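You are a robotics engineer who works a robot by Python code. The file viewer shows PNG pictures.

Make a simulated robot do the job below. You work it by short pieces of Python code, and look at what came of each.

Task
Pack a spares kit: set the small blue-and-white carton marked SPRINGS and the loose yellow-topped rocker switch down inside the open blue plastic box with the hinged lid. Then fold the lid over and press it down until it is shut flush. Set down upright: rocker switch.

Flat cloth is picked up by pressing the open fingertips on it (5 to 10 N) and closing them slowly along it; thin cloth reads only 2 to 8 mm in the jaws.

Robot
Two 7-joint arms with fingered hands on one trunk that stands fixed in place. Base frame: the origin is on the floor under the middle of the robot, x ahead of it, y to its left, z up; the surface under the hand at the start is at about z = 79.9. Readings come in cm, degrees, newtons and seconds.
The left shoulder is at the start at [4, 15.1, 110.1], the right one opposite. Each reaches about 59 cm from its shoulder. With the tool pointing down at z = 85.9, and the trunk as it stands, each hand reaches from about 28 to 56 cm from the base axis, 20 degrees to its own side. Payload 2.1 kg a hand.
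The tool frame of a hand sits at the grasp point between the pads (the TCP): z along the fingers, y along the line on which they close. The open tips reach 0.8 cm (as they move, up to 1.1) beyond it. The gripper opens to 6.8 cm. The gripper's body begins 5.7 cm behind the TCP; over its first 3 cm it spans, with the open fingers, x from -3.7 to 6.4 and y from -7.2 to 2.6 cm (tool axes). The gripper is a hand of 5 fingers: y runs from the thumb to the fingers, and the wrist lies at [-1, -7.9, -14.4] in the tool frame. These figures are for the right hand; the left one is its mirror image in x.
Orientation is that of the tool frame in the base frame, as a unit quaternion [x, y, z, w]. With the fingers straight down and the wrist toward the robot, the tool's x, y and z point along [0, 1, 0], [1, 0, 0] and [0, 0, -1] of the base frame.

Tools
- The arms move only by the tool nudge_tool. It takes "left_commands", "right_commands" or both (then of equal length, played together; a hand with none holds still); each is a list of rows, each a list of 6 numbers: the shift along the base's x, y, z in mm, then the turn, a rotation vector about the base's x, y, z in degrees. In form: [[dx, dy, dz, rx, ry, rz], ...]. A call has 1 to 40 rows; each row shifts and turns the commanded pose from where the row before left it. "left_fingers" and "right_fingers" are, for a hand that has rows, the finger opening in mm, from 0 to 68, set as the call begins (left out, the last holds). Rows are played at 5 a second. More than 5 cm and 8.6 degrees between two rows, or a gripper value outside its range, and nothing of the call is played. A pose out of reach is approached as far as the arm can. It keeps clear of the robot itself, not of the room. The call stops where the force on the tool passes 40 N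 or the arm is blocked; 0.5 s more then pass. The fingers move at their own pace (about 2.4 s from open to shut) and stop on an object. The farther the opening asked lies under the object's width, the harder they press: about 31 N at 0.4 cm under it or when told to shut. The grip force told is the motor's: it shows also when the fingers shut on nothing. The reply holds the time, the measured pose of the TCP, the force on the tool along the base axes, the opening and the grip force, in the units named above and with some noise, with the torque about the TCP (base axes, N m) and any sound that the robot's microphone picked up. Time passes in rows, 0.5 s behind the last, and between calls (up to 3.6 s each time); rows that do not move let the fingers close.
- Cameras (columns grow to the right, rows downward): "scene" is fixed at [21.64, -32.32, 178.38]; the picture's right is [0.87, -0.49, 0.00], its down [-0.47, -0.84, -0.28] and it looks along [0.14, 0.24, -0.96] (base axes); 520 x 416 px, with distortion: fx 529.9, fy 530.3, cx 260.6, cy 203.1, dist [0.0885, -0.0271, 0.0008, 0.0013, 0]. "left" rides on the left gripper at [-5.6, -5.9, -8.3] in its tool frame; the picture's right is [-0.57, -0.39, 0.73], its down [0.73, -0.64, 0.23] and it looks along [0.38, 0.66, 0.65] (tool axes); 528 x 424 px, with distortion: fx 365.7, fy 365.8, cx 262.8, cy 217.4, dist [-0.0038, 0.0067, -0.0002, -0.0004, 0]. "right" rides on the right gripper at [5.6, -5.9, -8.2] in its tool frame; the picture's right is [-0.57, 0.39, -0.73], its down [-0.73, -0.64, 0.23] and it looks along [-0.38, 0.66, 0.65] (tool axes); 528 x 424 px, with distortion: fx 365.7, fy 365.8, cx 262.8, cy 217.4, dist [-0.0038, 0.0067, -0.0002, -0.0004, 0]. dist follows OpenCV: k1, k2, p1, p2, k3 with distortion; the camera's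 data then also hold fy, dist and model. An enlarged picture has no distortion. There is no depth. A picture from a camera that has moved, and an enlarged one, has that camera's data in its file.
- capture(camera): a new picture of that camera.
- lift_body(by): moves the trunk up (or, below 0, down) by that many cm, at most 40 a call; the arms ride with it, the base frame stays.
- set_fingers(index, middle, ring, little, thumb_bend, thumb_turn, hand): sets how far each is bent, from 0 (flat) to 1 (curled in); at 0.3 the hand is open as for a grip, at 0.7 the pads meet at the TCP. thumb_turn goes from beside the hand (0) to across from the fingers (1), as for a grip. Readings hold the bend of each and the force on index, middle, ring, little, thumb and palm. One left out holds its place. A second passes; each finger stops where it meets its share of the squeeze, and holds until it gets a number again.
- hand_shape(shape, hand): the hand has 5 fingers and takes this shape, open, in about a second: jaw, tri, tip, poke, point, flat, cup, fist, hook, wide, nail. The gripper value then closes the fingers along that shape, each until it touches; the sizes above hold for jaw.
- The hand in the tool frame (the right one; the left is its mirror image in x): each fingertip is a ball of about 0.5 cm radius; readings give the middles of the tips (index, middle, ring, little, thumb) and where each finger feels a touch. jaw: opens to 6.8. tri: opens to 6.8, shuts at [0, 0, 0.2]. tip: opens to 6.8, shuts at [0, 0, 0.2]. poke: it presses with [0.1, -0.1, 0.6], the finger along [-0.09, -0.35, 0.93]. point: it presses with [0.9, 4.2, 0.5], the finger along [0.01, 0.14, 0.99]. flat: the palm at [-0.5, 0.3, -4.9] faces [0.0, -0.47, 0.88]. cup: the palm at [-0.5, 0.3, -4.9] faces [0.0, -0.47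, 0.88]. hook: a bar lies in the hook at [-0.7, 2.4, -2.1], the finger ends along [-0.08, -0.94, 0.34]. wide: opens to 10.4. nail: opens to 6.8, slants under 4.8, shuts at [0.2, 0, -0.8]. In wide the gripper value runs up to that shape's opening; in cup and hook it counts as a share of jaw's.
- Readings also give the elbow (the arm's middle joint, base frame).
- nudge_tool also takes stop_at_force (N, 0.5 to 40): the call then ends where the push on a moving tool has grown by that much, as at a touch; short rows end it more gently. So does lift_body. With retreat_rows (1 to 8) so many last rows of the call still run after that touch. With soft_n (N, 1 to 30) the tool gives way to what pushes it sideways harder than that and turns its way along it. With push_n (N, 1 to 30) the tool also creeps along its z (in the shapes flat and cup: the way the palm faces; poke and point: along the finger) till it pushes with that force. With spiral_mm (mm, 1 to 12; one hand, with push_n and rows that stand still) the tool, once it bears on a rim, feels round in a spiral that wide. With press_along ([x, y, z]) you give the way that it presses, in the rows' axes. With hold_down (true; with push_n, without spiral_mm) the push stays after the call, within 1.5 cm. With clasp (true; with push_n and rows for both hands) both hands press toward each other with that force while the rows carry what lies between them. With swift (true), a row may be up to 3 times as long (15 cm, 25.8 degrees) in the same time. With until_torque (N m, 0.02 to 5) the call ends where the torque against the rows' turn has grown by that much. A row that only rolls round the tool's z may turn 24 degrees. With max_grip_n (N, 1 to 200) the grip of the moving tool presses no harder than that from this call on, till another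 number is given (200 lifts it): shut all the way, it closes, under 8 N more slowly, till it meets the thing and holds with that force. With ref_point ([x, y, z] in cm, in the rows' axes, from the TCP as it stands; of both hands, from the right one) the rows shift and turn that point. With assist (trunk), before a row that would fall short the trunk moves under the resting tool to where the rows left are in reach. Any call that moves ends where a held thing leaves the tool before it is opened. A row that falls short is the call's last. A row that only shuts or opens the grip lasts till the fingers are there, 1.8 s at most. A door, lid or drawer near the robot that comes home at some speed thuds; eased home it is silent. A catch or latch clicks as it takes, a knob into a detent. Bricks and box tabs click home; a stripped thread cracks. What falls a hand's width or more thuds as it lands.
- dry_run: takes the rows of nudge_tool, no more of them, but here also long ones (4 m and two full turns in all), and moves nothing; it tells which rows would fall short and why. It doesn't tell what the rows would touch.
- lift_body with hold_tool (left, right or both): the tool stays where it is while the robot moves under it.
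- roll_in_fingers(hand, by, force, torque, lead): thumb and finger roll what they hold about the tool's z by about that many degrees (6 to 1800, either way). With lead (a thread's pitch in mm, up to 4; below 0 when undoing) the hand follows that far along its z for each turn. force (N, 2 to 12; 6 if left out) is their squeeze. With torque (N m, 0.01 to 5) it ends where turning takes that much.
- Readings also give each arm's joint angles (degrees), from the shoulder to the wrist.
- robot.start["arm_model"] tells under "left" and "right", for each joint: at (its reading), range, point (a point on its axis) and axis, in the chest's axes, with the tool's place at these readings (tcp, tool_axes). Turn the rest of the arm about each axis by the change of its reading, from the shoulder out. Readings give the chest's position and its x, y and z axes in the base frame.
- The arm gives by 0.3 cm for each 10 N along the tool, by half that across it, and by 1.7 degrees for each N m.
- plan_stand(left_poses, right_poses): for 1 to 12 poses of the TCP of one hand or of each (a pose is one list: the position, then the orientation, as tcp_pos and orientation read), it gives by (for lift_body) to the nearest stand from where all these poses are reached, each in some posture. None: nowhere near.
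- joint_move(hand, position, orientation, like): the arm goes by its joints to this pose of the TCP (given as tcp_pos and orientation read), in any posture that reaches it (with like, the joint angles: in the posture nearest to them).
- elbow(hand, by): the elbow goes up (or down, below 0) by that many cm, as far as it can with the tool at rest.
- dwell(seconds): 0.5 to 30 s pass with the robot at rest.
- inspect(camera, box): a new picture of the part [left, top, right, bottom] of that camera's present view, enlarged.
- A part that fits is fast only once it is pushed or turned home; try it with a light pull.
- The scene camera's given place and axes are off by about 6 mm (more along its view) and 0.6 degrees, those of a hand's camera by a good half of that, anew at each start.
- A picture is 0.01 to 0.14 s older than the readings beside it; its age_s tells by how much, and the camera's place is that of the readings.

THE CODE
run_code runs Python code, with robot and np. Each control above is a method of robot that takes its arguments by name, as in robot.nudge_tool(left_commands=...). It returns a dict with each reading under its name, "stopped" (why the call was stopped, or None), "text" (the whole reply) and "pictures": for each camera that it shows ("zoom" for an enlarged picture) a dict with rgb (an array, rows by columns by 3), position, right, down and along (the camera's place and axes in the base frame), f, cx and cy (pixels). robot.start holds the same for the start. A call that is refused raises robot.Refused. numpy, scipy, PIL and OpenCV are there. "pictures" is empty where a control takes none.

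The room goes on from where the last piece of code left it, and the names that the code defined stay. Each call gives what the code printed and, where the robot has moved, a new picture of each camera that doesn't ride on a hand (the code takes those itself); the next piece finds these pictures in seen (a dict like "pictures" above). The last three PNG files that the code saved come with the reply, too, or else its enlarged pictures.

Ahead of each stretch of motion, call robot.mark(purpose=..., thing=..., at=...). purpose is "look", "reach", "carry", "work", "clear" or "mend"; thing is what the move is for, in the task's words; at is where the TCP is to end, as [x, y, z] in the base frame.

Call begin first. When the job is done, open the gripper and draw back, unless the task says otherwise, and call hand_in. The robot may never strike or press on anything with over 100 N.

Request:
begin()

```text
The code runs in /workdir/runs/start0.
clock: 0.0
left_tcp_pos: [32.77, 0.93, 116.14]
left_orientation: [0.707, 0.707, 0.001, -0.001]
left_wrist_force: [0.7, 0.6, 0.0]
left_torque: [0.0, 0.01, 0.02]
left_opening: 6.75
left_finger_force: 0.1
left_shape: jaw
left_bend: [0.3, 0.3, 0.3, 0.3, 0.3, 0.97]
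left_finger forces: [0.0, 0.0, 0.0, 0.0, 0.0, 0.0]
left_fingertips: [[-0.36, 3.81, 0.23], [0.75, 3.91, 0.32], [1.81, 3.92, -0.01], [2.8, 3.72, -1.22], [-0.05, -3.92, 0.16]]
left_joint angles: [132.7, 21.6, -80.6, 97.0, -88.3, 99.5, -104.4]
left_elbow: [20.56, 20.91, 123.36]
right_tcp_pos: [29.75, -30.28, 113.84]
right_orientation: [0.707, 0.707, 0.0, -0.001]
right_wrist_force: [-0.1, -0.2, 0.2]
right_torque: [-0.02, 0.0, -0.01]
right_opening: 6.76
right_finger_force: 0.0
right_shape: jaw
right_bend: [0.3, 0.3, 0.3, 0.3, 0.3, 0.97]
right_finger forces: [0.1, 0.1, 0.0, 0.0, 0.0, 0.0]
right_fingertips: [[0.37, 3.78, 0.13], [-0.71, 3.91, 0.27], [-1.81, 3.94, -0.06], [-2.82, 3.7, -1.17], [0.04, -3.9, 0.09]]
right_joint angles: [21.5, 110.8, 15.6, 104.0, 107.6, -79.5, 18.9]
right_elbow: [4.1, -35.44, 118.83]
trunk travel left (down, up): [-34.1, 56.2]
chest position: [2.35, -0.2, 110.25]
chest axes: [[0.9959, -0.0001, -0.0908], [0.0002, 1.0, 0.0016], [0.0908, -0.0016, 0.9959]]
at 0 s; pictures: scene
```

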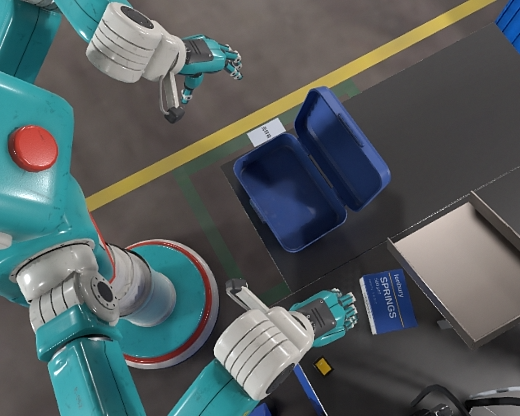

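```python
from PIL import Image
import cv2
print(robot.start.keys())
print(robot.start['arm_model'])
p=robot.start['pictures']['scene']; print({k:v for k,v in p.items() if k!='rgb'})
def save(p,n,s=1):
    im=Image.fromarray(p['rgb']); 
    if s!=1: im=im.resize((int(im.width*s),int(im.height*s)),Image.LANCZOS)
    im.save(n)
save(p,'s.png',2)
L0=robot.capture(camera='left')['pictures']['left'];R0=robot.capture(camera='right')['pictures']['right']
save(L0,'l.png',2);save(R0,'r.png',2)
print({k:v for k,v in R0.items() if k!='rgb'})
```

```text
dict_keys(['stopped', 'text', 'clock', 'left_tcp_pos', 'left_orientation', 'left_wrist_force', 'left_torque', 'left_opening', 'left_finger_force', 'left_shape', 'left_bend', 'left_finger forces', 'left_fingertips', 'left_joint angles', 'left_elbow', 'right_tcp_pos', 'right_orientation', 'right_wrist_force', 'right_torque', 'right_opening', 'right_finger_force', 'right_shape', 'right_bend', 'right_finger forces', 'right_fingertips', 'right_joint angles', 'right_elbow', 'trunk travel left (down, up)', 'chest position', 'chest axes', 'pictures', 'arm_model'])
{'left': {'at': [132.69, 21.58, -80.56, 96.96, -88.31, 99.5, -104.38], 'range': [[-66.0, 170.0], [-23.0, 147.0], [-147.0, 147.0], [2.0, 144.0], [-164.0, 164.0], [-115.0, 115.0], [-172.0, 172.0]], 'point': [[1.62, 9.34, -0.01], [1.62, 15.26, -0.02], [6.08, 17.68, 4.12], [16.89, 20.99, 14.72], [19.11, 15.48, 18.29], [20.07, 2.39, 22.26], [23.78, 2.38, 18.19]], 'axis': [[-0.0001, -1.0, 0.0016], [-0.6806, 0.0013, 0.7326], [-0.6814, -0.3687, -0.6323], [0.7156, -0.1538, -0.6814], [-0.0703, 0.9547, -0.2893], [0.7158, 0.2502, 0.6519], [-0.6736, 0.0014, 0.7391]], 'slides': [False, False, False, False, False, False, False], 'tcp': [29.3, 1.37, 8.68], 'tool_axes': [[-0.0005, 1.0, -0.0024],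 [0.9956, 0.0007, 0.0932], [0.0932, -0.0023, -0.9956]]}, 'right': {'at': [21.48, 110.78, 15.57, 104.0, 107.57, -79.5, 18.86], 'range': [[-66.0, 170.0], [-23.0, 147.0], [-147.0, 147.0], [2.0, 144.0], [-164.0, 164.0], [-115.0, 115.0], [-172.0, 172.0]], 'point': [[1.62, -8.99, 0.01], [1.62, -14.91, 0.02], [0.76, -21.03, 2.19], [0.79, -35.07, 8.75], [6.18, -35.25, 13.1], [17.29, -30.88, 19.83], [21.0, -30.88, 15.77]], 'axis': [[-0.0001, -1.0, 0.0016], [-0.9293, -0.0005, -0.3694], [-0.1312, -0.9344, 0.3311], [-0.5822, 0.343, 0.7372], [0.8103, 0.3192, 0.4914], [0.2395, -0.9458, 0.2196], [0.6735, -0.0011, -0.7392]], 'slides': [False, False, False, False, False, False, False], 'tcp': [26.52, -29.91, 6.25], 'tool_axes': [[-0.0005, 1.0, -0.0019], [0.9957, 0.0007, 0.0931], [0.0931, -0.0019, -0.9957]]}}
{'position': array([ 21.64, -32.32, 178.38]), 'right': array([ 0.8721, -0.4894,  0.    ]), 'down': array([-0.4698, -0.8372, -0.2799]), 'along': array([ 0.137 ,  0.2441, -0.96  ]), 'f': 529.9, 'cx': 260.6, 'cy': 203.1, 'fy': 530.3, 'dist': array([ 0.0885, -0.0271,  0.0008,  0.0013,  0.    ]), 'model': 'radial', 'age_s': 0.044}
{'position': array([ 23.9 , -24.69, 122.24]), 'right': array([ 0.3875, -0.5666,  0.7272]), 'down': array([-0.6403, -0.733 , -0.2298]), 'along': array([ 0.6632, -0.3766, -0.6468]), 'f': 365.7, 'cx': 262.8, 'cy': 217.4, 'fy': 365.8, 'dist': array([-0.0038,  0.0067, -0.0002, -0.0004,  0.    ]), 'model': 'radial', 'age_s': 0.04}
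at 0 s; pictures: s.png, l.png, r.png
```

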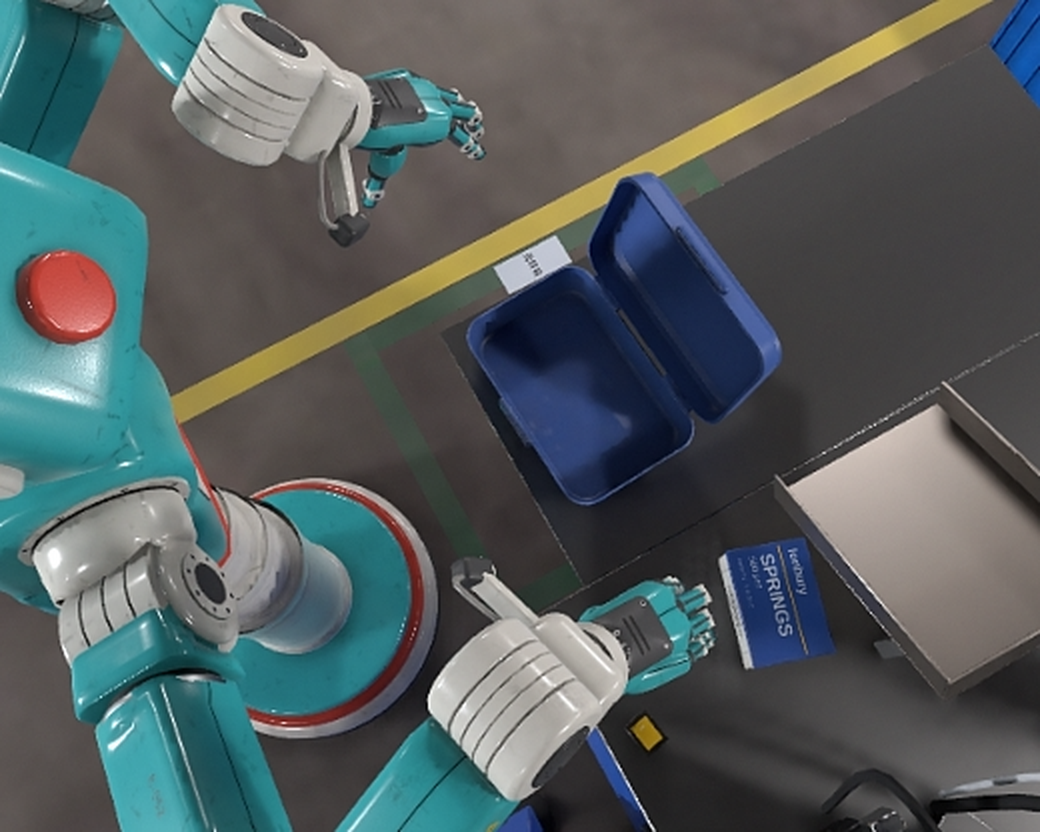

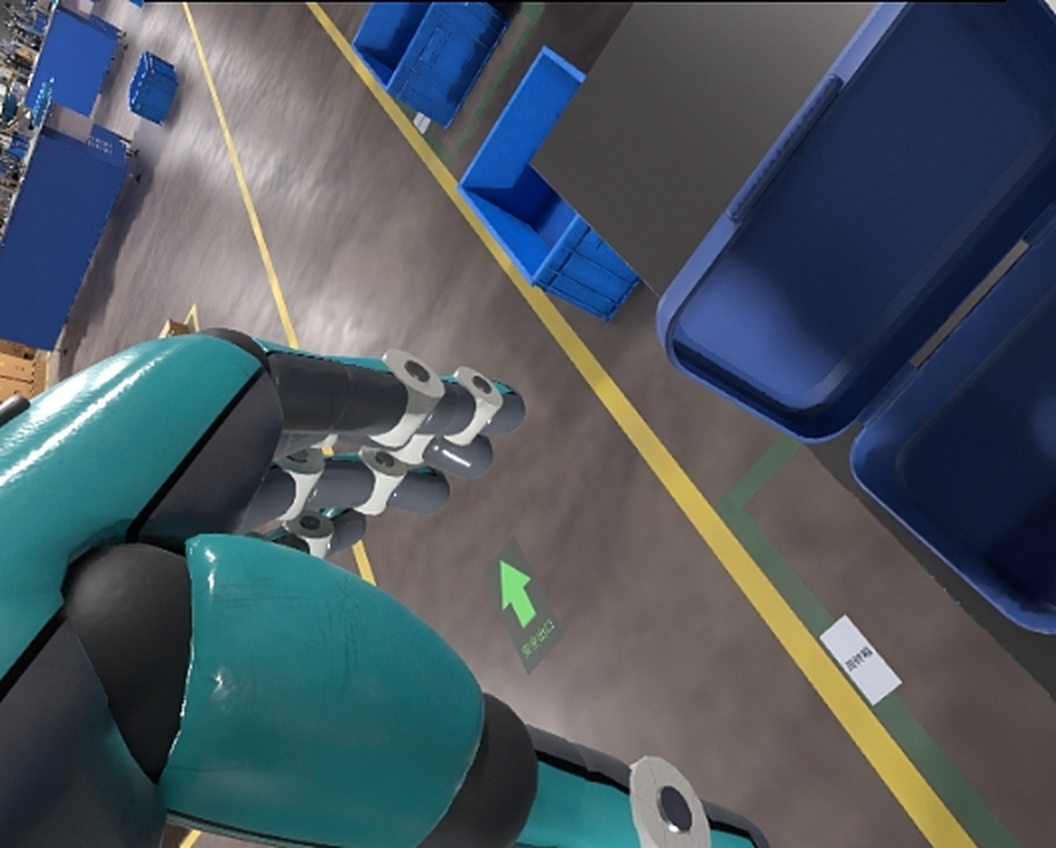

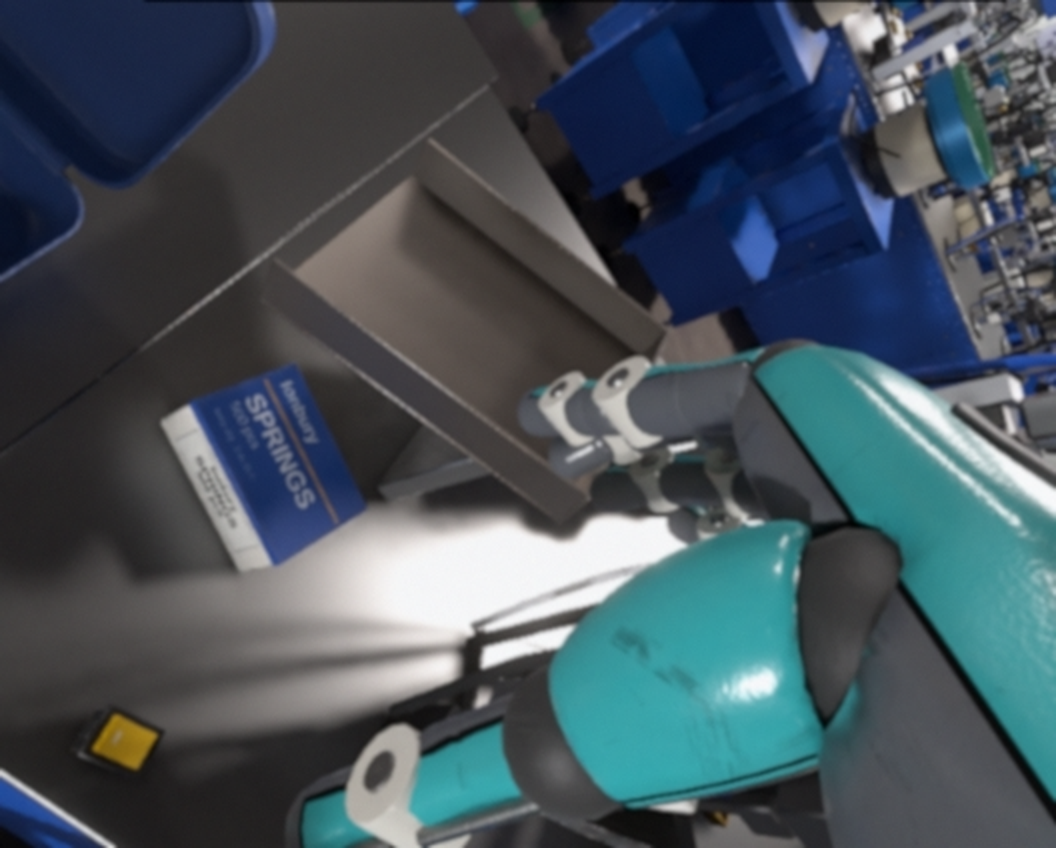

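```python
def zoom(cam,box,n):
    z=robot.inspect(camera=cam,box=box)['pictures']['zoom']; save(z,n)
    print(n,z['rgb'].shape,{k:v for k,v in z.items() if k!='rgb'})
    return z
Zb=zoom('scene',[220,75,410,265],'a.png')
Zc=zoom('scene',[340,255,435,350],'b.png')
Zs=zoom('scene',[295,340,355,395],'c.png')
```

```text
a.png (417, 520, 3) {'position': array([ 21.64, -32.32, 178.38]), 'right': array([ 0.8721, -0.4894,  0.    ]), 'down': array([-0.4698, -0.8372, -0.2799]), 'along': array([ 0.137 ,  0.2441, -0.96  ]), 'f': 1169.2, 'cx': 141.1, 'cy': 280.9, 'age_s': 0.044}
b.png (417, 520, 3) {'position': array([ 21.64, -32.32, 178.38]), 'right': array([ 0.8721, -0.4894,  0.    ]), 'down': array([-0.4698, -0.8372, -0.2799]), 'along': array([ 0.137 ,  0.2441, -0.96  ]), 'f': 2348.4, 'cx': -296.2, 'cy': -227.1, 'age_s': 0.044}
c.png (417, 520, 3) {'position': array([ 21.64, -32.32, 178.38]), 'right': array([ 0.8721, -0.4894,  0.    ]), 'down': array([-0.4698, -0.8372, -0.2799]), 'along': array([ 0.137 ,  0.2441, -0.96  ]), 'f': 4096.4, 'cx': -232.7, 'cy': -1047.4, 'age_s': 0.044}
at 0 s; pictures: a.png, b.png, c.png
```

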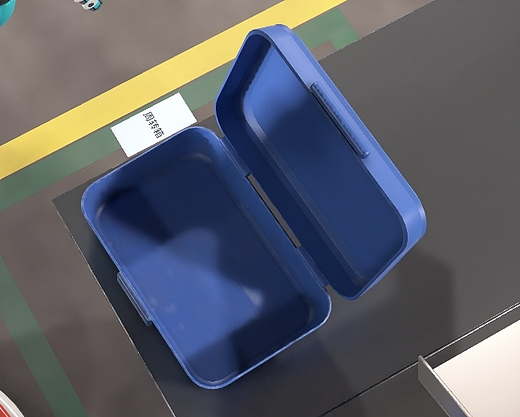

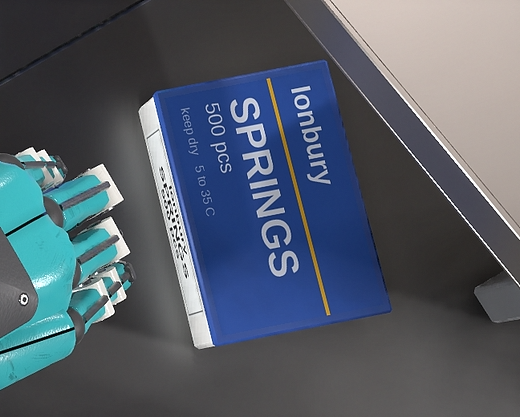

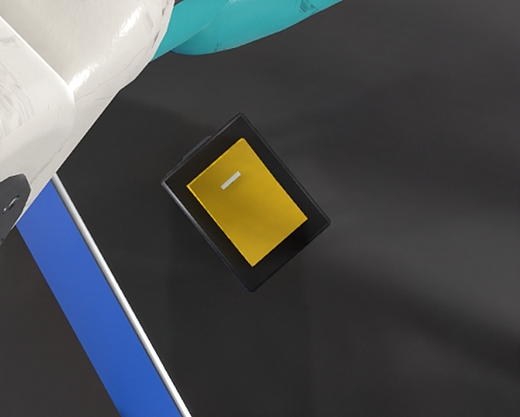

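```python
Rc=zoom('right',[70,175,200,295],'a.png')
Rs=zoom('right',[20,335,110,405],'b.png')
Rb=zoom('right',[0,0,180,150],'c.png')
```

```text
a.png (425, 528, 3) {'position': array([ 23.9 , -24.69, 122.24]), 'right': array([ 0.3875, -0.5666,  0.7272]), 'down': array([-0.6403, -0.733 , -0.2298]), 'along': array([ 0.6632, -0.3766, -0.6468]), 'f': 1295.5, 'cx': 716.6, 'cy': 149.9, 'age_s': 0.04}
b.png (425, 528, 3) {'position': array([ 23.9 , -24.69, 122.24]), 'right': array([ 0.3875, -0.5666,  0.7272]), 'down': array([-0.6403, -0.733 , -0.2298]), 'along': array([ 0.6632, -0.3766, -0.6468]), 'f': 2148.5, 'cx': 1425.4, 'cy': -684.2, 'age_s': 0.04}
c.png (425, 528, 3) {'position': array([ 23.9 , -24.69, 122.24]), 'right': array([ 0.3875, -0.5666,  0.7272]), 'down': array([-0.6403, -0.733 , -0.2298]), 'along': array([ 0.6632, -0.3766, -0.6468]), 'f': 1037.3, 'cx': 753.6, 'cy': 615.6, 'age_s': 0.04}
at 0 s; pictures: a.png, b.png, c.png
```

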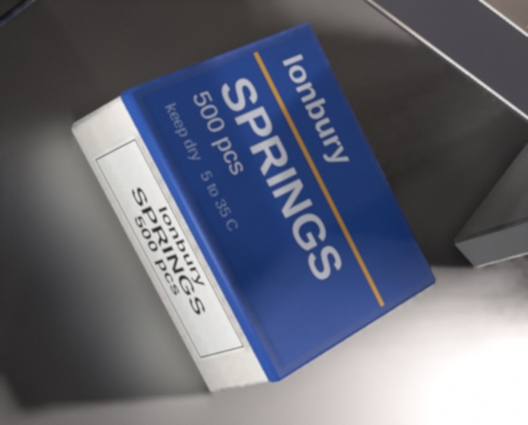

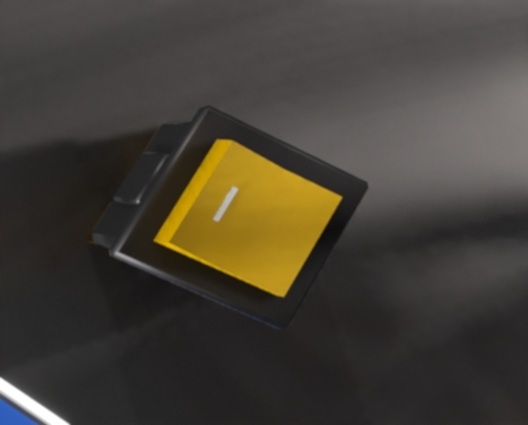

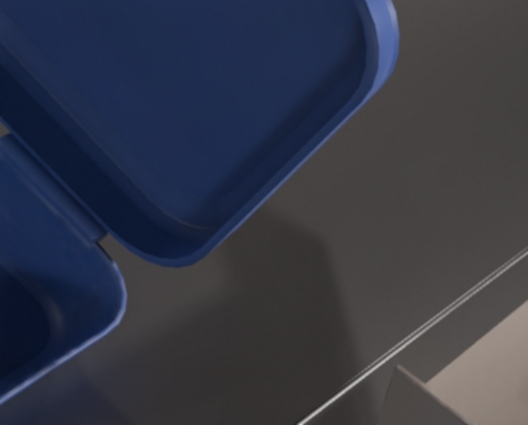

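```python
np.set_printoptions(precision=2,suppress=True)
def ray(p,u,v):
    if 'dist' in p:
        K=np.array([[p['f'],0,p['cx']],[0,p.get('fy',p['f']),p['cy']],[0,0,1]])
        x,y=cv2.undistortPoints(np.array([[[u,v]]],float),K,np.array(p['dist'],float))[0,0]
    else: x,y=(u-p['cx'])/p['f'],(v-p['cy'])/p['f']
    d=x*np.array(p['right'])+y*np.array(p['down'])+np.array(p['along'])
    return np.array(p['position'],float),d/np.linalg.norm(d)
def onz(p,u,v,z):
    o,d=ray(p,u,v); return o+d*(z-o[2])/d[2]
def tri(*obs):
    A=np.zeros((3,3));b=np.zeros(3);rs=[]
    for p,u,v in obs:
        o,d=ray(p,u,v);M=np.eye(3)-np.outer(d,d);A+=M;b+=M@o;rs.append((o,M))
    X=np.linalg.solve(A,b)
    return X,round(max(np.linalg.norm(M@(X-o)) for o,M in rs),2)
def proj(p,X):
    X=np.atleast_2d(np.array(X,float))-p['position']
    c=np.stack([X@p['right'],X@p['down'],X@p['along']],1)
    if 'dist' in p:
        K=np.array([[p['f'],0,p['cx']],[0,p.get('fy',p['f']),p['cy']],[0,0,1]])
        return cv2.projectPoints(c,np.zeros(3),np.zeros(3),K,np.array(p['dist'],float))[0][:,0]
    return np.stack([c[:,0]/c[:,2]*p['f']+p['cx'],c[:,1]/c[:,2]*p['f']+p['cy']],1)
print('carton')
for a,b in [((154,92),(122,94)),((326,60),(309,23)),((392,310),(437,281)),((214,346),(272,383)),((139,110),(72,124)),((197,348),(212,393)),((269,79),(256,53)),((328,315),(381,305))]:
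    print(tri((Zc,*a),(Rc,*b)))
print('switch')
for a,b in [((242,113),(207,105)),((331,222),(369,184)),((251,292),(286,329)),((161,182),(109,253)),((307,220),(342,198)),((252,267),(285,297)),((239,173),(235,187)),((222,187),(216,220))]:
    print(tri((Zs,*a),(Rs,*b)))
Lb=zoom('left',[320,0,528,170],'a.png')
Lb2=zoom('left',[320,150,528,330],'b.png')
Zb2=zoom('scene',[280,80,400,215],'c.png')
```

```text
carton
(array([ 44.97, -28.5 ,  82.09]), np.float64(0.33))
(array([ 51.63, -30.84,  82.85]), np.float64(0.34))
(array([ 48.52, -40.66,  82.42]), np.float64(0.23))
(array([ 41.75, -38.45,  81.53]), np.float64(0.21))
(array([ 45.05, -28.6 ,  77.88]), np.float64(0.42))
(array([ 42.03, -38.49,  76.87]), np.float64(0.19))
(array([ 49.19, -30.35,  82.81]), np.float64(0.35))
(array([ 46.24, -39.57,  82.27]), np.float64(0.25))
switch
(array([ 31.77, -37.07,  78.67]), np.float64(0.06))
(array([ 32.23, -40.13,  79.29]), np.float64(0.04))
(array([ 29.77, -40.56,  79.32]), np.float64(0.01))
(array([ 29.28, -37.51,  78.46]), np.float64(0.0))
(array([ 31.75, -39.8 ,  79.54]), np.float64(0.05))
(array([ 30.07, -40.07,  79.63]), np.float64(0.02))
(array([ 30.92, -38.15,  79.53]), np.float64(0.04))
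(array([ 30.38, -38.23,  79.63]), np.float64(0.01))
a.png (425, 528, 3) {'position': array([ 26.9 ,  -4.59, 124.19]), 'right': array([-0.39, -0.57, -0.73]), 'down': array([-0.64,  0.73, -0.23]), 'along': array([ 0.66,  0.38, -0.65]), 'f': 915.7, 'cx': -140.1, 'cy': 543.4, 'age_s': 0.046}
b.png (425, 528, 3) {'position': array([ 26.9 ,  -4.59, 124.19]), 'right': array([-0.39, -0.57, -0.73]), 'down': array([-0.64,  0.73, -0.23]), 'along': array([ 0.66,  0.38, -0.65]), 'f': 862.7, 'cx': -108.3, 'cy': 158.9, 'age_s': 0.046}
c.png (417, 520, 3) {'position': array([ 21.64, -32.32, 178.38]), 'right': array([ 0.87, -0.49,  0.  ]), 'down': array([-0.47, -0.84, -0.28]), 'along': array([ 0.14,  0.24, -0.96]), 'f': 1646.0, 'cx': 15.1, 'cy': 380.4, 'age_s': 0.044}
at 0 s; pictures: a.png, b.png, c.png
```

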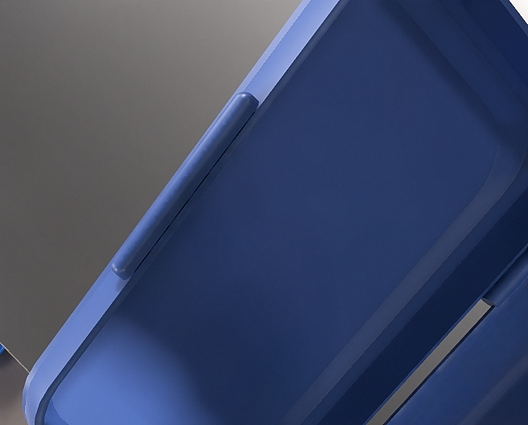

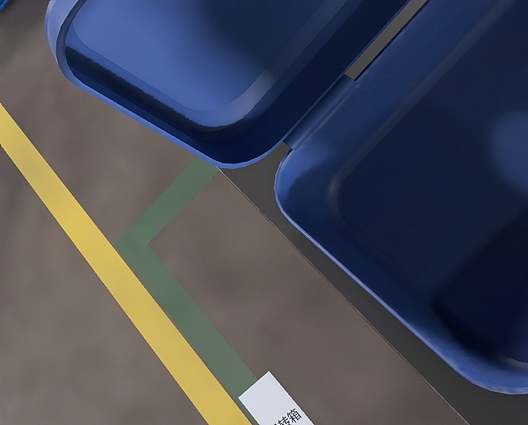

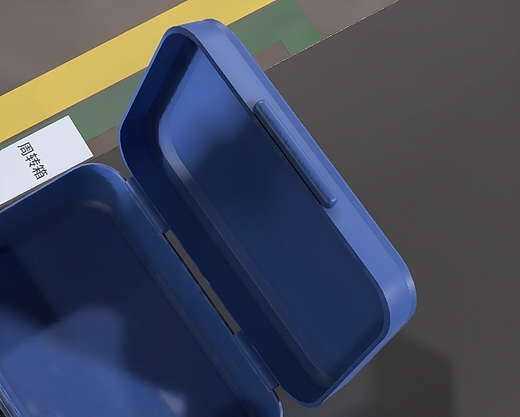

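```python
print('carton bottom')
for a,b in [((139,110),(72,124)),((197,348),(212,393))]:
    print(onz(Zc,*a,79.9),onz(Rc,*b,79.9))
for z in (82.5,83,83.5,84,84.5):
    print(z)
    for a,b in [((154,92),(122,94)),((326,60),(309,23)),((392,310),(437,281)),((214,346),(272,383))]:
        print('  ',onz(Zc,*a,z),onz(Rc,*b,z))
print('switch')
for z in (81.5,82.,82.5):
    print(z)
    for a,b in [((242,113),(207,105)),((331,222),(369,184)),((251,292),(286,329)),((161,182),(109,253))]:
        print('  ',onz(Zs,*a,z),onz(Rs,*b,z))
print(onz(Rs,91,240,79.9),onz(Rs,162,124,79.9))
print('box')
print('hinge gap L',tri((Zb2,164,233),(Lb2,356,79)),tri((Zb2,170,230),(Lb2,345,73)))
print('hinge gap R',tri((Zb2,235,335),(Lb,494,307)),tri((Zb2,241,331),(Lb,483,298)))
print('latch',tri((Zb2,261,104),(Lb,120,272)),tri((Zb2,333,203),(Lb,249,98)))
print('hinge outer R',tri((Zb2,274,389),(Rb,98,241)),tri((Zb2,280,385),(Rb,108,234)))
print('hinge outer L',tri((Zb2,127,181),(Lb2,293,149)))
S0=robot.start['pictures']['scene']
print('table corner',onz(Zb,52,201,79.9), onz(S0,291,291,79.9), tri((S0,495,22.5),(L0,265.5,81)))
```

```text
carton bottom
[ 44.4  -29.05  79.9 ] [ 44.28 -28.06  79.9 ]
[ 41.28 -38.42  79.9 ] [ 40.96 -37.46  79.9 ]
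82.5
   [ 44.73 -28.81  82.5 ] [ 44.9  -28.17  82.5 ]
   [ 51.6  -31.15  82.5 ] [ 52.04 -30.58  82.5 ]
   [ 48.34 -40.82  82.5 ] [ 48.64 -40.48  82.5 ]
   [ 41.39 -38.52  82.5 ] [ 41.49 -38.    82.5 ]
83
   [ 44.61 -28.83  83.  ] [ 44.64 -28.12  83.  ]
   [ 51.44 -31.16  83.  ] [ 51.68 -30.51  83.  ]
   [ 48.2  -40.78  83.  ] [ 48.33 -40.28  83.  ]
   [ 41.29 -38.49  83.  ] [ 41.27 -37.83  83.  ]
83.5
   [ 44.49 -28.85  83.5 ] [ 44.37 -28.08  83.5 ]
   [ 51.28 -31.17  83.5 ] [ 51.33 -30.44  83.5 ]
   [ 48.06 -40.73  83.5 ] [ 48.01 -40.08  83.5 ]
   [ 41.18 -38.46  83.5 ] [ 41.05 -37.66  83.5 ]
84
   [ 44.37 -28.87  84.  ] [ 44.11 -28.04  84.  ]
   [ 51.13 -31.17  84.  ] [ 50.97 -30.36  84.  ]
   [ 47.92 -40.69  84.  ] [ 47.7  -39.88  84.  ]
   [ 41.08 -38.43  84.  ] [ 40.82 -37.5   84.  ]
84.5
   [ 44.25 -28.88  84.5 ] [ 43.85 -27.99  84.5 ]
   [ 50.97 -31.18  84.5 ] [ 50.62 -30.29  84.5 ]
   [ 47.78 -40.64  84.5 ] [ 47.39 -39.68  84.5 ]
   [ 40.98 -38.39  84.5 ] [ 40.6  -37.33  84.5 ]
switch
81.5
   [ 31.43 -36.96  81.5 ] [ 31.32 -36.25  81.5 ]
   [ 31.95 -39.97  81.5 ] [ 31.84 -39.33  81.5 ]
   [ 29.6  -40.37  81.5 ] [ 29.46 -39.75  81.5 ]
   [ 29.05 -37.35  81.5 ] [ 28.9  -36.62  81.5 ]
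82.0
   [ 31.38 -36.94  82.  ] [ 31.23 -36.11  82.  ]
   [ 31.9  -39.93  82.  ] [ 31.75 -39.15  82.  ]
   [ 29.56 -40.33  82.  ] [ 29.39 -39.57  82.  ]
   [ 29.01 -37.32  82.  ] [ 28.84 -36.47  82.  ]
82.5
   [ 31.32 -36.91  82.5 ] [ 31.14 -35.97  82.5 ]
   [ 31.85 -39.89  82.5 ] [ 31.65 -38.97  82.5 ]
   [ 29.52 -40.29  82.5 ] [ 29.33 -39.38  82.5 ]
   [ 28.97 -37.3   82.5 ] [ 28.78 -36.33  82.5 ]
[ 29.1  -36.71  79.9 ] [ 30.99 -36.33  79.9 ]
box
hinge gap L (array([47.89, -4.33, 82.91]), np.float64(0.1)) (array([48.38, -4.3 , 82.99]), np.float64(0.01))
hinge gap R (array([ 48.17, -12.21,  83.1 ]), np.float64(0.14)) (array([ 48.54, -12.24,  83.52]), np.float64(0.1))
latch (array([52.41, -4.62, 97.25]), np.float64(0.01)) (array([ 52.56, -11.51,  97.53]), np.float64(0.05))
hinge outer R (array([ 48.25, -15.91,  83.95]), np.float64(0.43)) (array([ 48.65, -15.9 ,  84.13]), np.float64(0.43))
hinge outer L (array([47.79, -0.06, 82.53]), np.float64(0.07))
table corner [32.38  3.12 79.9 ] [ 32.33 -24.71  79.9 ] (array([98.12,  3.28, 79.37]), np.float64(0.03))
at 0 s; pictures: none, as the robot has not moved
```

```python
from scipy.spatial.transform import Rotation as Rot
from PIL import ImageDraw
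def tips(r,h):
    R=Rot.from_quat(r[h+'_orientation']); return np.array(r[h+'_tcp_pos'])+R.apply(np.array(r[h+'_fingertips']))
def over(p,pts,n,s=2,lines=(),rad=0):
    im=Image.fromarray(p['rgb']); im=im.resize((im.width*s,im.height*s),Image.LANCZOS); d=ImageDraw.Draw(im)
    for X in pts:
        u,v=(proj(p,X)[0]+.5)*s
        d.ellipse([u-2,v-2,u+2,v+2],fill='red')
        if rad:
            r=rad*p['f']/((np.array(X)-p['position'])@p['along'])*s; d.ellipse([u-r,v-r,u+r,v+r],outline='red')
    for L in lines:
        q=(proj(p,L)+.5)*s; d.line([tuple(a) for a in q],fill='yellow')
    im.save(n)
st=robot.start
Zl=robot.inspect(camera='scene',box=[170,35,255,110])['pictures']['zoom']
Zr=robot.inspect(camera='scene',box=[315,280,375,335])['pictures']['zoom']
over(Zl,tips(st,'left'),'a.png',rad=.5);over(Zr,tips(st,'right'),'b.png',rad=.5);over(R0,tips(st,'right'),'c.png',rad=.5)
```

```text
at 0 s; pictures: a.png, b.png, c.png
```

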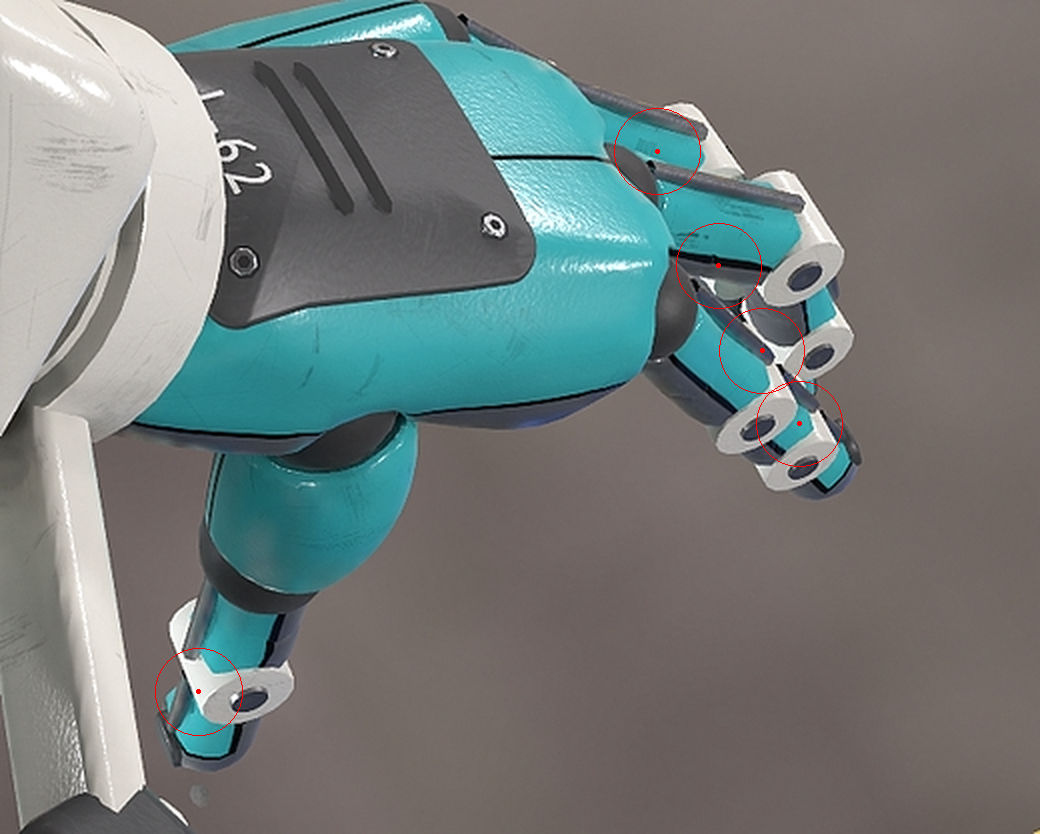

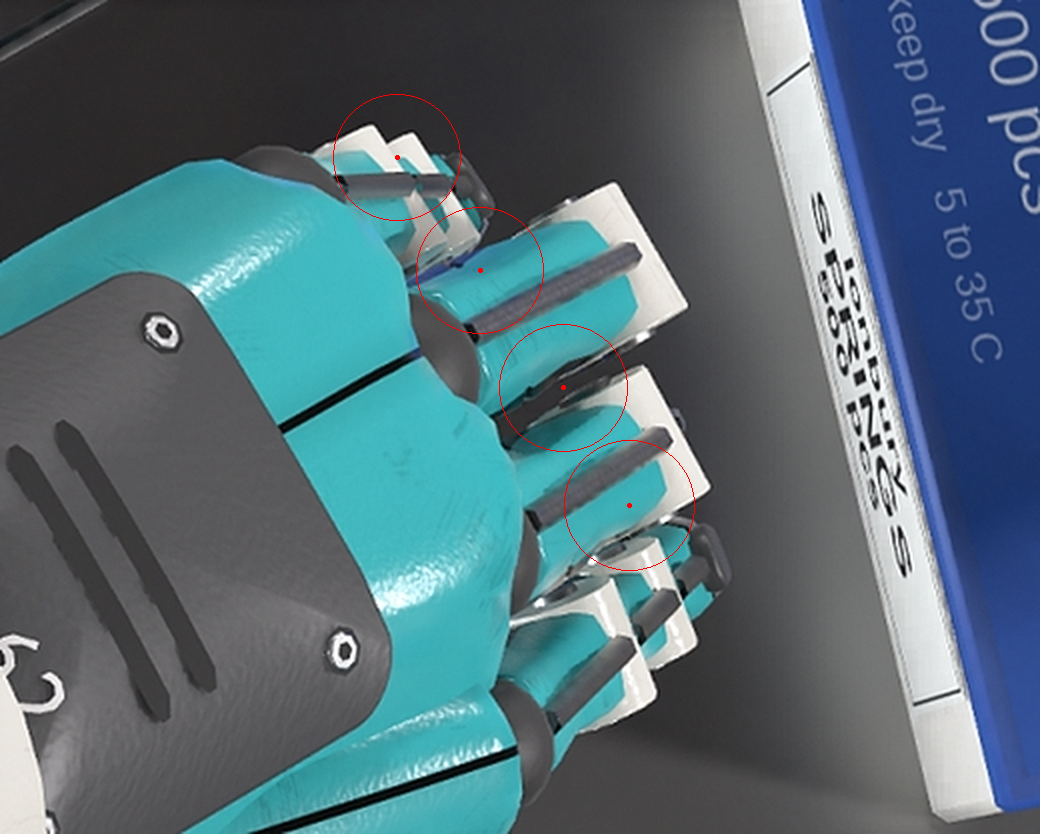

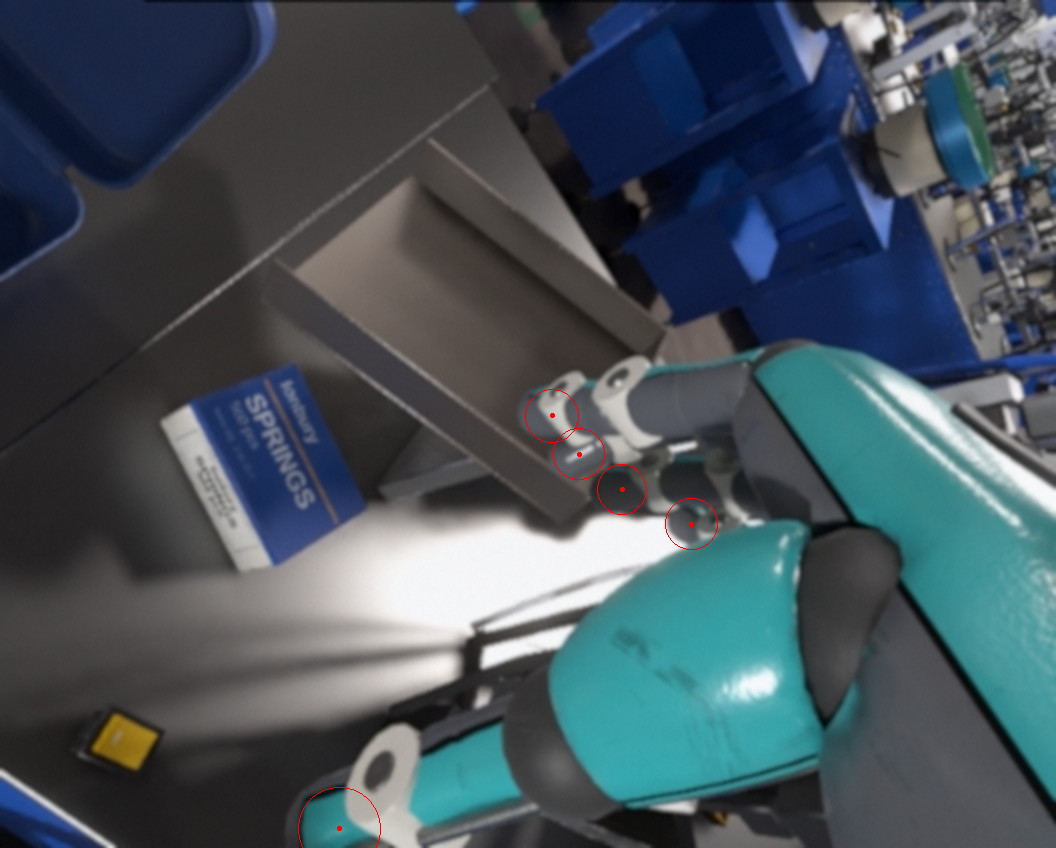

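```python
from scipy.optimize import least_squares
def corr(p,c):
    q=dict(p);R=Rot.from_rotvec(np.radians(c[3:6]))
    q['position']=np.array(p['position'])+c[:3]
    for k in('right','down','along'): q[k]=R.apply(p[k])
    return q
cam={id(x):0 for x in (S0,Zb,Zc,Zs,Zb2,Zl,Zr)};cam.update({id(x):1 for x in (R0,Rc,Rs,Rb)});cam.update({id(x):2 for x in (L0,Lb,Lb2)})
tl,tr=tips(st,'left'),tips(st,'right')
known=[(Zl,410,230,tl[0],.1),(Zl,104,364,tl[4],.1),(Zr,216,105,tr[0],.15),(Zr,336,290,tr[3],.2),
 (R0,272,207,tr[0],.12),(R0,288,228,tr[1],.08),(R0,307,245,tr[2],.1),(R0,345,261,tr[3],.1),(R0,165,413,tr[4],.15),
 (L0,250,204,tl[0],.12),(L0,234,227,tl[1],.08),(L0,213,245,tl[2],.1)]
free=[[(Zb2,164,233),(Lb2,356,79)],[(Zb2,170,230),(Lb2,345,73)],[(Zb2,235,335),(Lb,494,307),(Rb,0,138)],[(Zb2,241,331),(Lb,483,298),(Rb,10,131)],
 [(Zb2,261,104),(Lb,120,272)],[(Zb2,333,203),(Lb,249,98)],[(Zb2,274,389),(Rb,98,241)],[(Zb2,280,385),(Rb,108,234)],
 [(Zb,419,357),(Rb,397,366)],[(S0,472,191),(R0,215,69.5)]]
free0=[tri(*f)[0] for f in free]
cart=[((154,92),(122,94)),((326,60),(309,23)),((392,310),(437,281)),((214,346),(272,383)),((139,110),(72,124)),((197,348),(212,393))]
sw=[((242,113),(207,105)),((331,222),(369,184)),((251,292),(286,329)),((161,182),(109,253))]
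def rect(cx,cy,a,w,l,z):
    R=Rot.from_euler('z',a,degrees=True)
    return R.apply([[-w/2,l/2,0],[w/2,l/2,0],[w/2,-l/2,0],[-w/2,-l/2,0]])+[cx,cy,z]
def res(x):
    C=x[:18].reshape(3,6);r=[]
    r+=list(C[0]/[.4,.4,.7,.4,.4,.4])+list(C[1]/.22)+list(C[2]/.22)
    def e(p,u,v,X,s):
        o,d=ray(corr(p,C[cam[id(p)]]),u,v);w=X-o;r.extend((w-d*(w@d))/s)
    for k in known:e(*k)
    T=rect(*x[18:24]);B=T.copy();B[:,2]=79.9
    for (a,b),X in zip(cart,list(T)+[B[0],B[3]]): e(Zc,*a,X,.07);e(Rc,*b,X,.07)
    T=rect(*x[24:30])
    for (a,b),X in zip(sw,T[[1,2,3,0]]): e(Zs,*a,X,.05);e(Rs,*b,X,.05)
    X=np.array([x[30],x[31],79.9]);e(S0,495,22.5,X,.3);e(L0,265.5,81,X,.3)
    X=np.array([x[32],x[33],0]);e(Zb2,71,115,X,.2);e(Lb2,269,371,X,.2)
    for i,f in enumerate(free):
        for o in f:e(*o,x[34+3*i:37+3*i],.15)
    return np.array(r)
x0=np.r_[np.zeros(18),46,-34,-19,7.1,10,84,30.3,-38,10,2.4,3,82,98,3,onz(Zb2,71,115,0)[:2],np.ravel(free0)]
print(onz(Zb2,71,115,0),onz(Lb2,269,371,0),onz(Lb2,238,398,0),onz(Zb2,94,156,0))
```

```text
[68.9  38.35  0.  ] [67.89 33.13  0.  ] [67.91 39.21  0.  ] [68.63 32.46  0.  ]
at 0 s; pictures: none, as the robot has not moved
```

```python
def res(x):
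    C=x[:18].reshape(3,6);r=[]
    r+=list(C[0]/[.4,.4,.7,.4,.4,.4])+list(C[1]/.22)+list(C[2]/.22)
    def e(p,u,v,X,s):
        o,d=ray(corr(p,C[cam[id(p)]]),u,v);w=X-o;r.extend((w-d*(w@d))/s)
    for k in known:e(*k)
    T=rect(*x[18:24]);B=T.copy();B[:,2]=79.9
    for (a,b),X in zip(cart,list(T)+[B[0],B[3]]): e(Zc,*a,X,.07);e(Rc,*b,X,.07)
    T=rect(*x[24:30])
    for (a,b),X in zip(sw,T[[1,2,3,0]]): e(Zs,*a,X,.05);e(Rs,*b,X,.05)
    X=np.array([x[30],x[31],79.9]);e(S0,495,22.5,X,.3);e(L0,265.5,81,X,.3)
    X=np.array([x[32],x[33],0]);e(Zb2,71,115,X,.2);e(Lb2,238,398,X,.2)
    for i,f in enumerate(free):
        for o in f:e(*o,x[34+3*i:37+3*i],.15)
    return np.array(r)
sol=least_squares(res,x0,loss='soft_l1');x=sol.x;C=x[:18].reshape(3,6)
print(sol.cost,C,'\ncarton',x[18:24],'\nswitch',x[24:30],x[30:34],'\n',x[34:].reshape(-1,3))
Zbc=corr(Zb,C[0]);Lb2c=corr(Lb2,C[2]);Rbc=corr(Rb,C[1]);Lbc=corr(Lb,C[2]);Zb2c=corr(Zb2,C[0])
for z in (84,85,86):
    print(z,[onz(Zbc,*a,z)[:2] for a in [(100,178),(175,133),(85,215),(185,372),(230,382),(322,323),(222,143),(326,291)]])
    print('  L',[onz(Lb2c,*a,z)[:2] for a in [(290,225),(440,363),(290,153),(400,30)]])
    print('  R',[onz(Rbc,*a,z)[:2] for a in [(0,403),(110,331),(115,262)]])
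```

```text
10.456336382760105 [[ 0.25  0.17 -0.14  0.33  0.22 -0.07]
 [ 0.14 -0.08 -0.02 -0.13  0.15 -0.01]
 [ 0.32  0.12 -0.09  0.08 -0.13  0.07]] 
carton [ 45.99 -34.12 -18.91   7.17  10.02  83.86] 
switch [ 30.28 -37.88   9.78   2.38   3.06  82.35] [97.54  3.56 68.51 39.55] 
 [[ 47.34  -4.17  84.68]
 [ 47.81  -4.13  84.73]
 [ 47.74 -11.78  84.51]
 [ 48.1  -11.8   84.81]
 [ 51.99  -4.4   98.1 ]
 [ 52.21 -11.12  98.24]
 [ 48.19 -15.67  83.94]
 [ 48.58 -15.67  84.12]
 [ 49.67 -25.08  90.51]
 [ 66.75 -25.17  90.24]]
84 [array([36.46,  2.17]), array([44.19,  2.63]), array([33.71, -0.16]), array([ 34.32, -16.21]), array([ 37.12, -18.75]), array([ 46.31, -18.21]), array([47.28, -0.2 ]), array([ 48.06, -16.03])]
  L [array([44.8 ,  2.52]), array([36.48,  2.19]), array([47.34,  0.16]), array([47.8 , -6.92])]
  R [array([ 41.29, -18.59]), array([ 46.  , -18.37]), array([ 48.07, -16.53])]
85 [array([36.31,  1.81]), array([43.95,  2.26]), array([33.59, -0.5 ]), array([ 34.19, -16.38]), array([ 36.95, -18.89]), array([ 46.05, -18.36]), array([47.01, -0.54]), array([ 47.78, -16.2 ])]
  L [array([44.36,  2.35]), array([36.25,  2.02]), array([46.83,  0.04]), array([47.29, -6.86])]
  R [array([ 40.84, -18.75]), array([ 45.43, -18.54]), array([ 47.44, -16.74])]
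86 [array([36.15,  1.44]), array([43.71,  1.89]), array([33.46, -0.84]), array([ 34.06, -16.55]), array([ 36.79, -19.03]), array([ 45.79, -18.51]), array([46.74, -0.88]), array([ 47.5 , -16.37])]
  L [array([43.93,  2.18]), array([36.02,  1.86]), array([46.33, -0.07]), array([46.78, -6.8 ])]
  R [array([ 40.39, -18.92]), array([ 44.85, -18.71]), array([ 46.81, -16.96])]
at 0 s; pictures: none, as the robot has not moved
```

```python
Zt=zoom('scene',[350,180,520,360],'a.png')
Rt=zoom('right',[115,55,345,275],'b.png')
Zo=zoom('scene',[380,330,520,416],'c.png')
save(Zt,'a.png',2);save(Rt,'b.png',2)
```

```text
a.png (417, 520, 3) {'position': array([ 21.64, -32.32, 178.38]), 'right': array([ 0.87, -0.49,  0.  ]), 'down': array([-0.47, -0.84, -0.28]), 'along': array([ 0.14,  0.24, -0.96]), 'f': 1241.1, 'cx': -96.1, 'cy': 53.9, 'age_s': 0.044}
b.png (425, 528, 3) {'position': array([ 23.9 , -24.69, 122.24]), 'right': array([ 0.39, -0.57,  0.73]), 'down': array([-0.64, -0.73, -0.23]), 'along': array([ 0.66, -0.38, -0.65]), 'f': 706.3, 'cx': 327.1, 'cy': 313.6, 'age_s': 0.04}
c.png (417, 520, 3) {'position': array([ 21.64, -32.32, 178.38]), 'right': array([ 0.87, -0.49,  0.  ]), 'down': array([-0.47, -0.84, -0.28]), 'along': array([ 0.14,  0.24, -0.96]), 'f': 2027.9, 'cx': -448.4, 'cy': -390.5, 'age_s': 0.044}
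at 0 s; pictures: c.png, a.png, b.png
```

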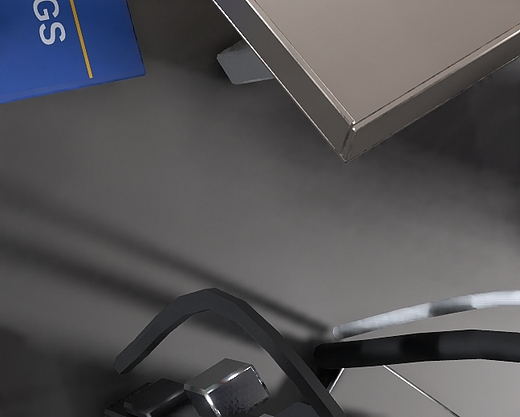

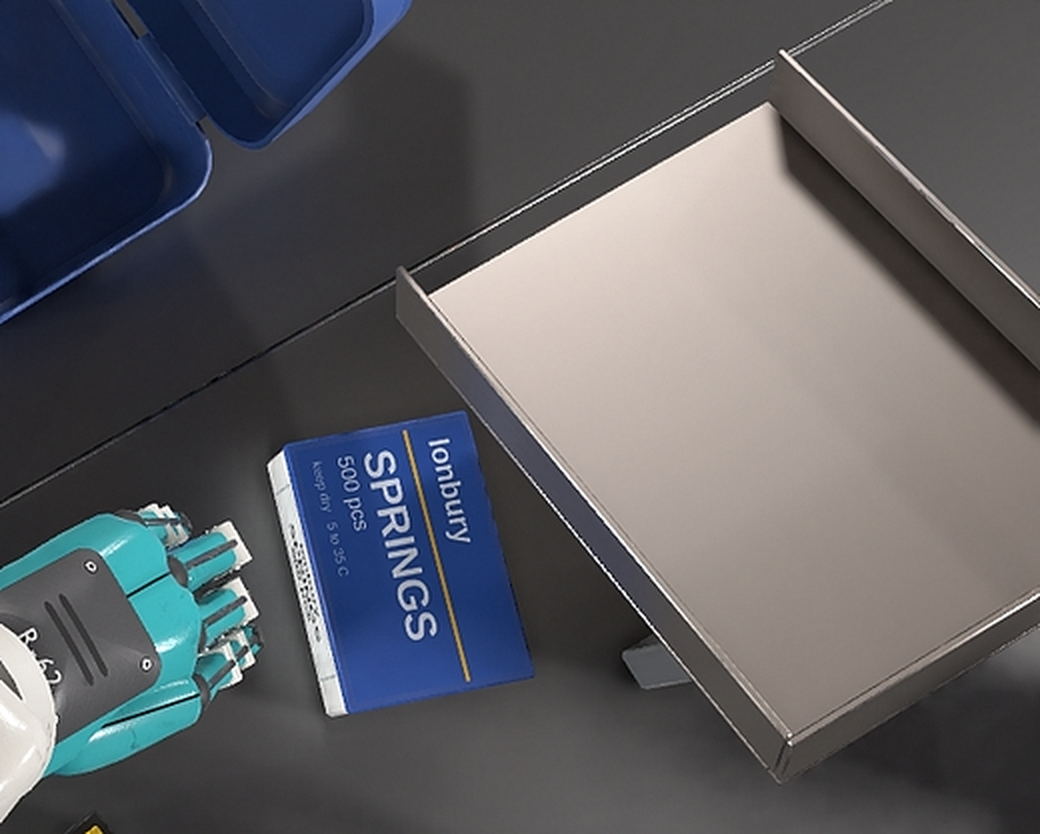

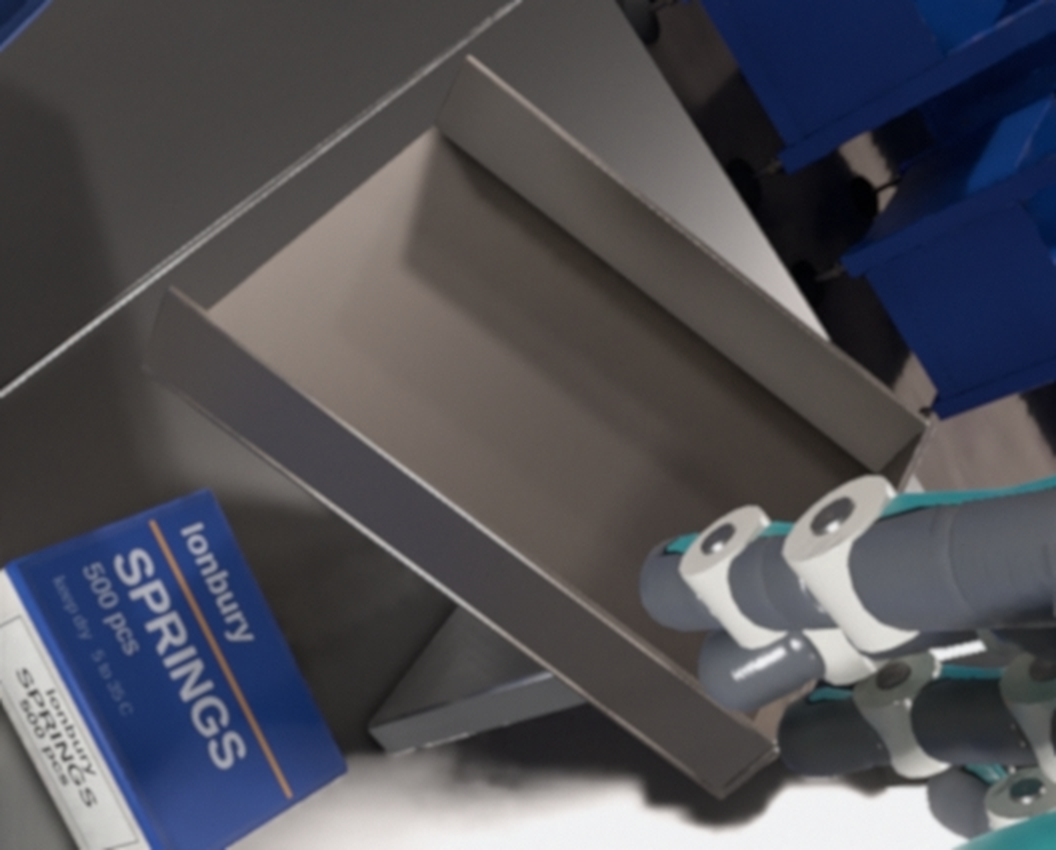

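```python
Ztc=corr(Zt,C[0]);Rtc=corr(Rt,C[1])
for n,a,b in [('near top L',(401,267),(173,287)),('near bot L',(398,317),(146,368)),('near top R',(789,738),(775,748)),('near bot R',(780,782),(722,797)),('far top L',(783,52),(470,57)),('leg1',(621,655),(369,727)),('leg2',(643,688),(388,752))]:
    print(n,tri((Ztc,a[0]/2,a[1]/2),(Rtc,b[0]/2,b[1]/2)))
def rr(w,l,r,n=6):
    P=[]
    for (sx,sy,a0) in [(1,1,0),(-1,1,90),(-1,-1,180),(1,-1,270)]:
        for a in np.radians(np.linspace(a0,a0+90,n)): P.append([sx*(w/2-r)+r*np.cos(a),sy*(l/2-r)+r*np.sin(a),0])
    return np.array(P+P[:1])
def boxlines(cx,cy,yaw,w,l,zr,ang,dl,hg=.2):
    R=Rot.from_euler('z',yaw,degrees=True);c=np.array([cx,cy,zr]);P=rr(w,l,2.6)
    H=np.array([w/2+hg,0,0]);Q=Rot.from_euler('y',ang,degrees=True)
    return [R.apply(P)+c,R.apply(rr(w-.7,l-.7,2.3))+[cx,cy,80.2],R.apply(Q.apply(P-H)+H)+c,R.apply(Q.apply(P+[0,0,dl]-H)+H)+c]
BL=boxlines(40.75,-8.25,2.9,14,21,84.5,107,2.7)
over(Zbc,[],'a.png',lines=BL);over(corr(L0,C[2]),[],'b.png',lines=BL);over(Rbc,[],'c.png',lines=BL)
```

```text
near top L (array([ 49.82, -25.1 ,  90.5 ]), np.float64(0.01))
near bot L (array([ 49.65, -26.39,  87.44]), np.float64(0.0))
near top R (array([ 49.67, -44.32,  98.03]), np.float64(0.04))
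near bot R (array([ 49.67, -45.73,  95.03]), np.float64(0.01))
far top L (array([ 66.7 , -25.19,  90.28]), np.float64(0.0))
leg1 (array([ 52.2 , -41.32,  79.76]), np.float64(0.0))
leg2 (array([ 52.44, -42.8 ,  79.17]), np.float64(0.04))
at 0 s; pictures: a.png, b.png, c.png
```

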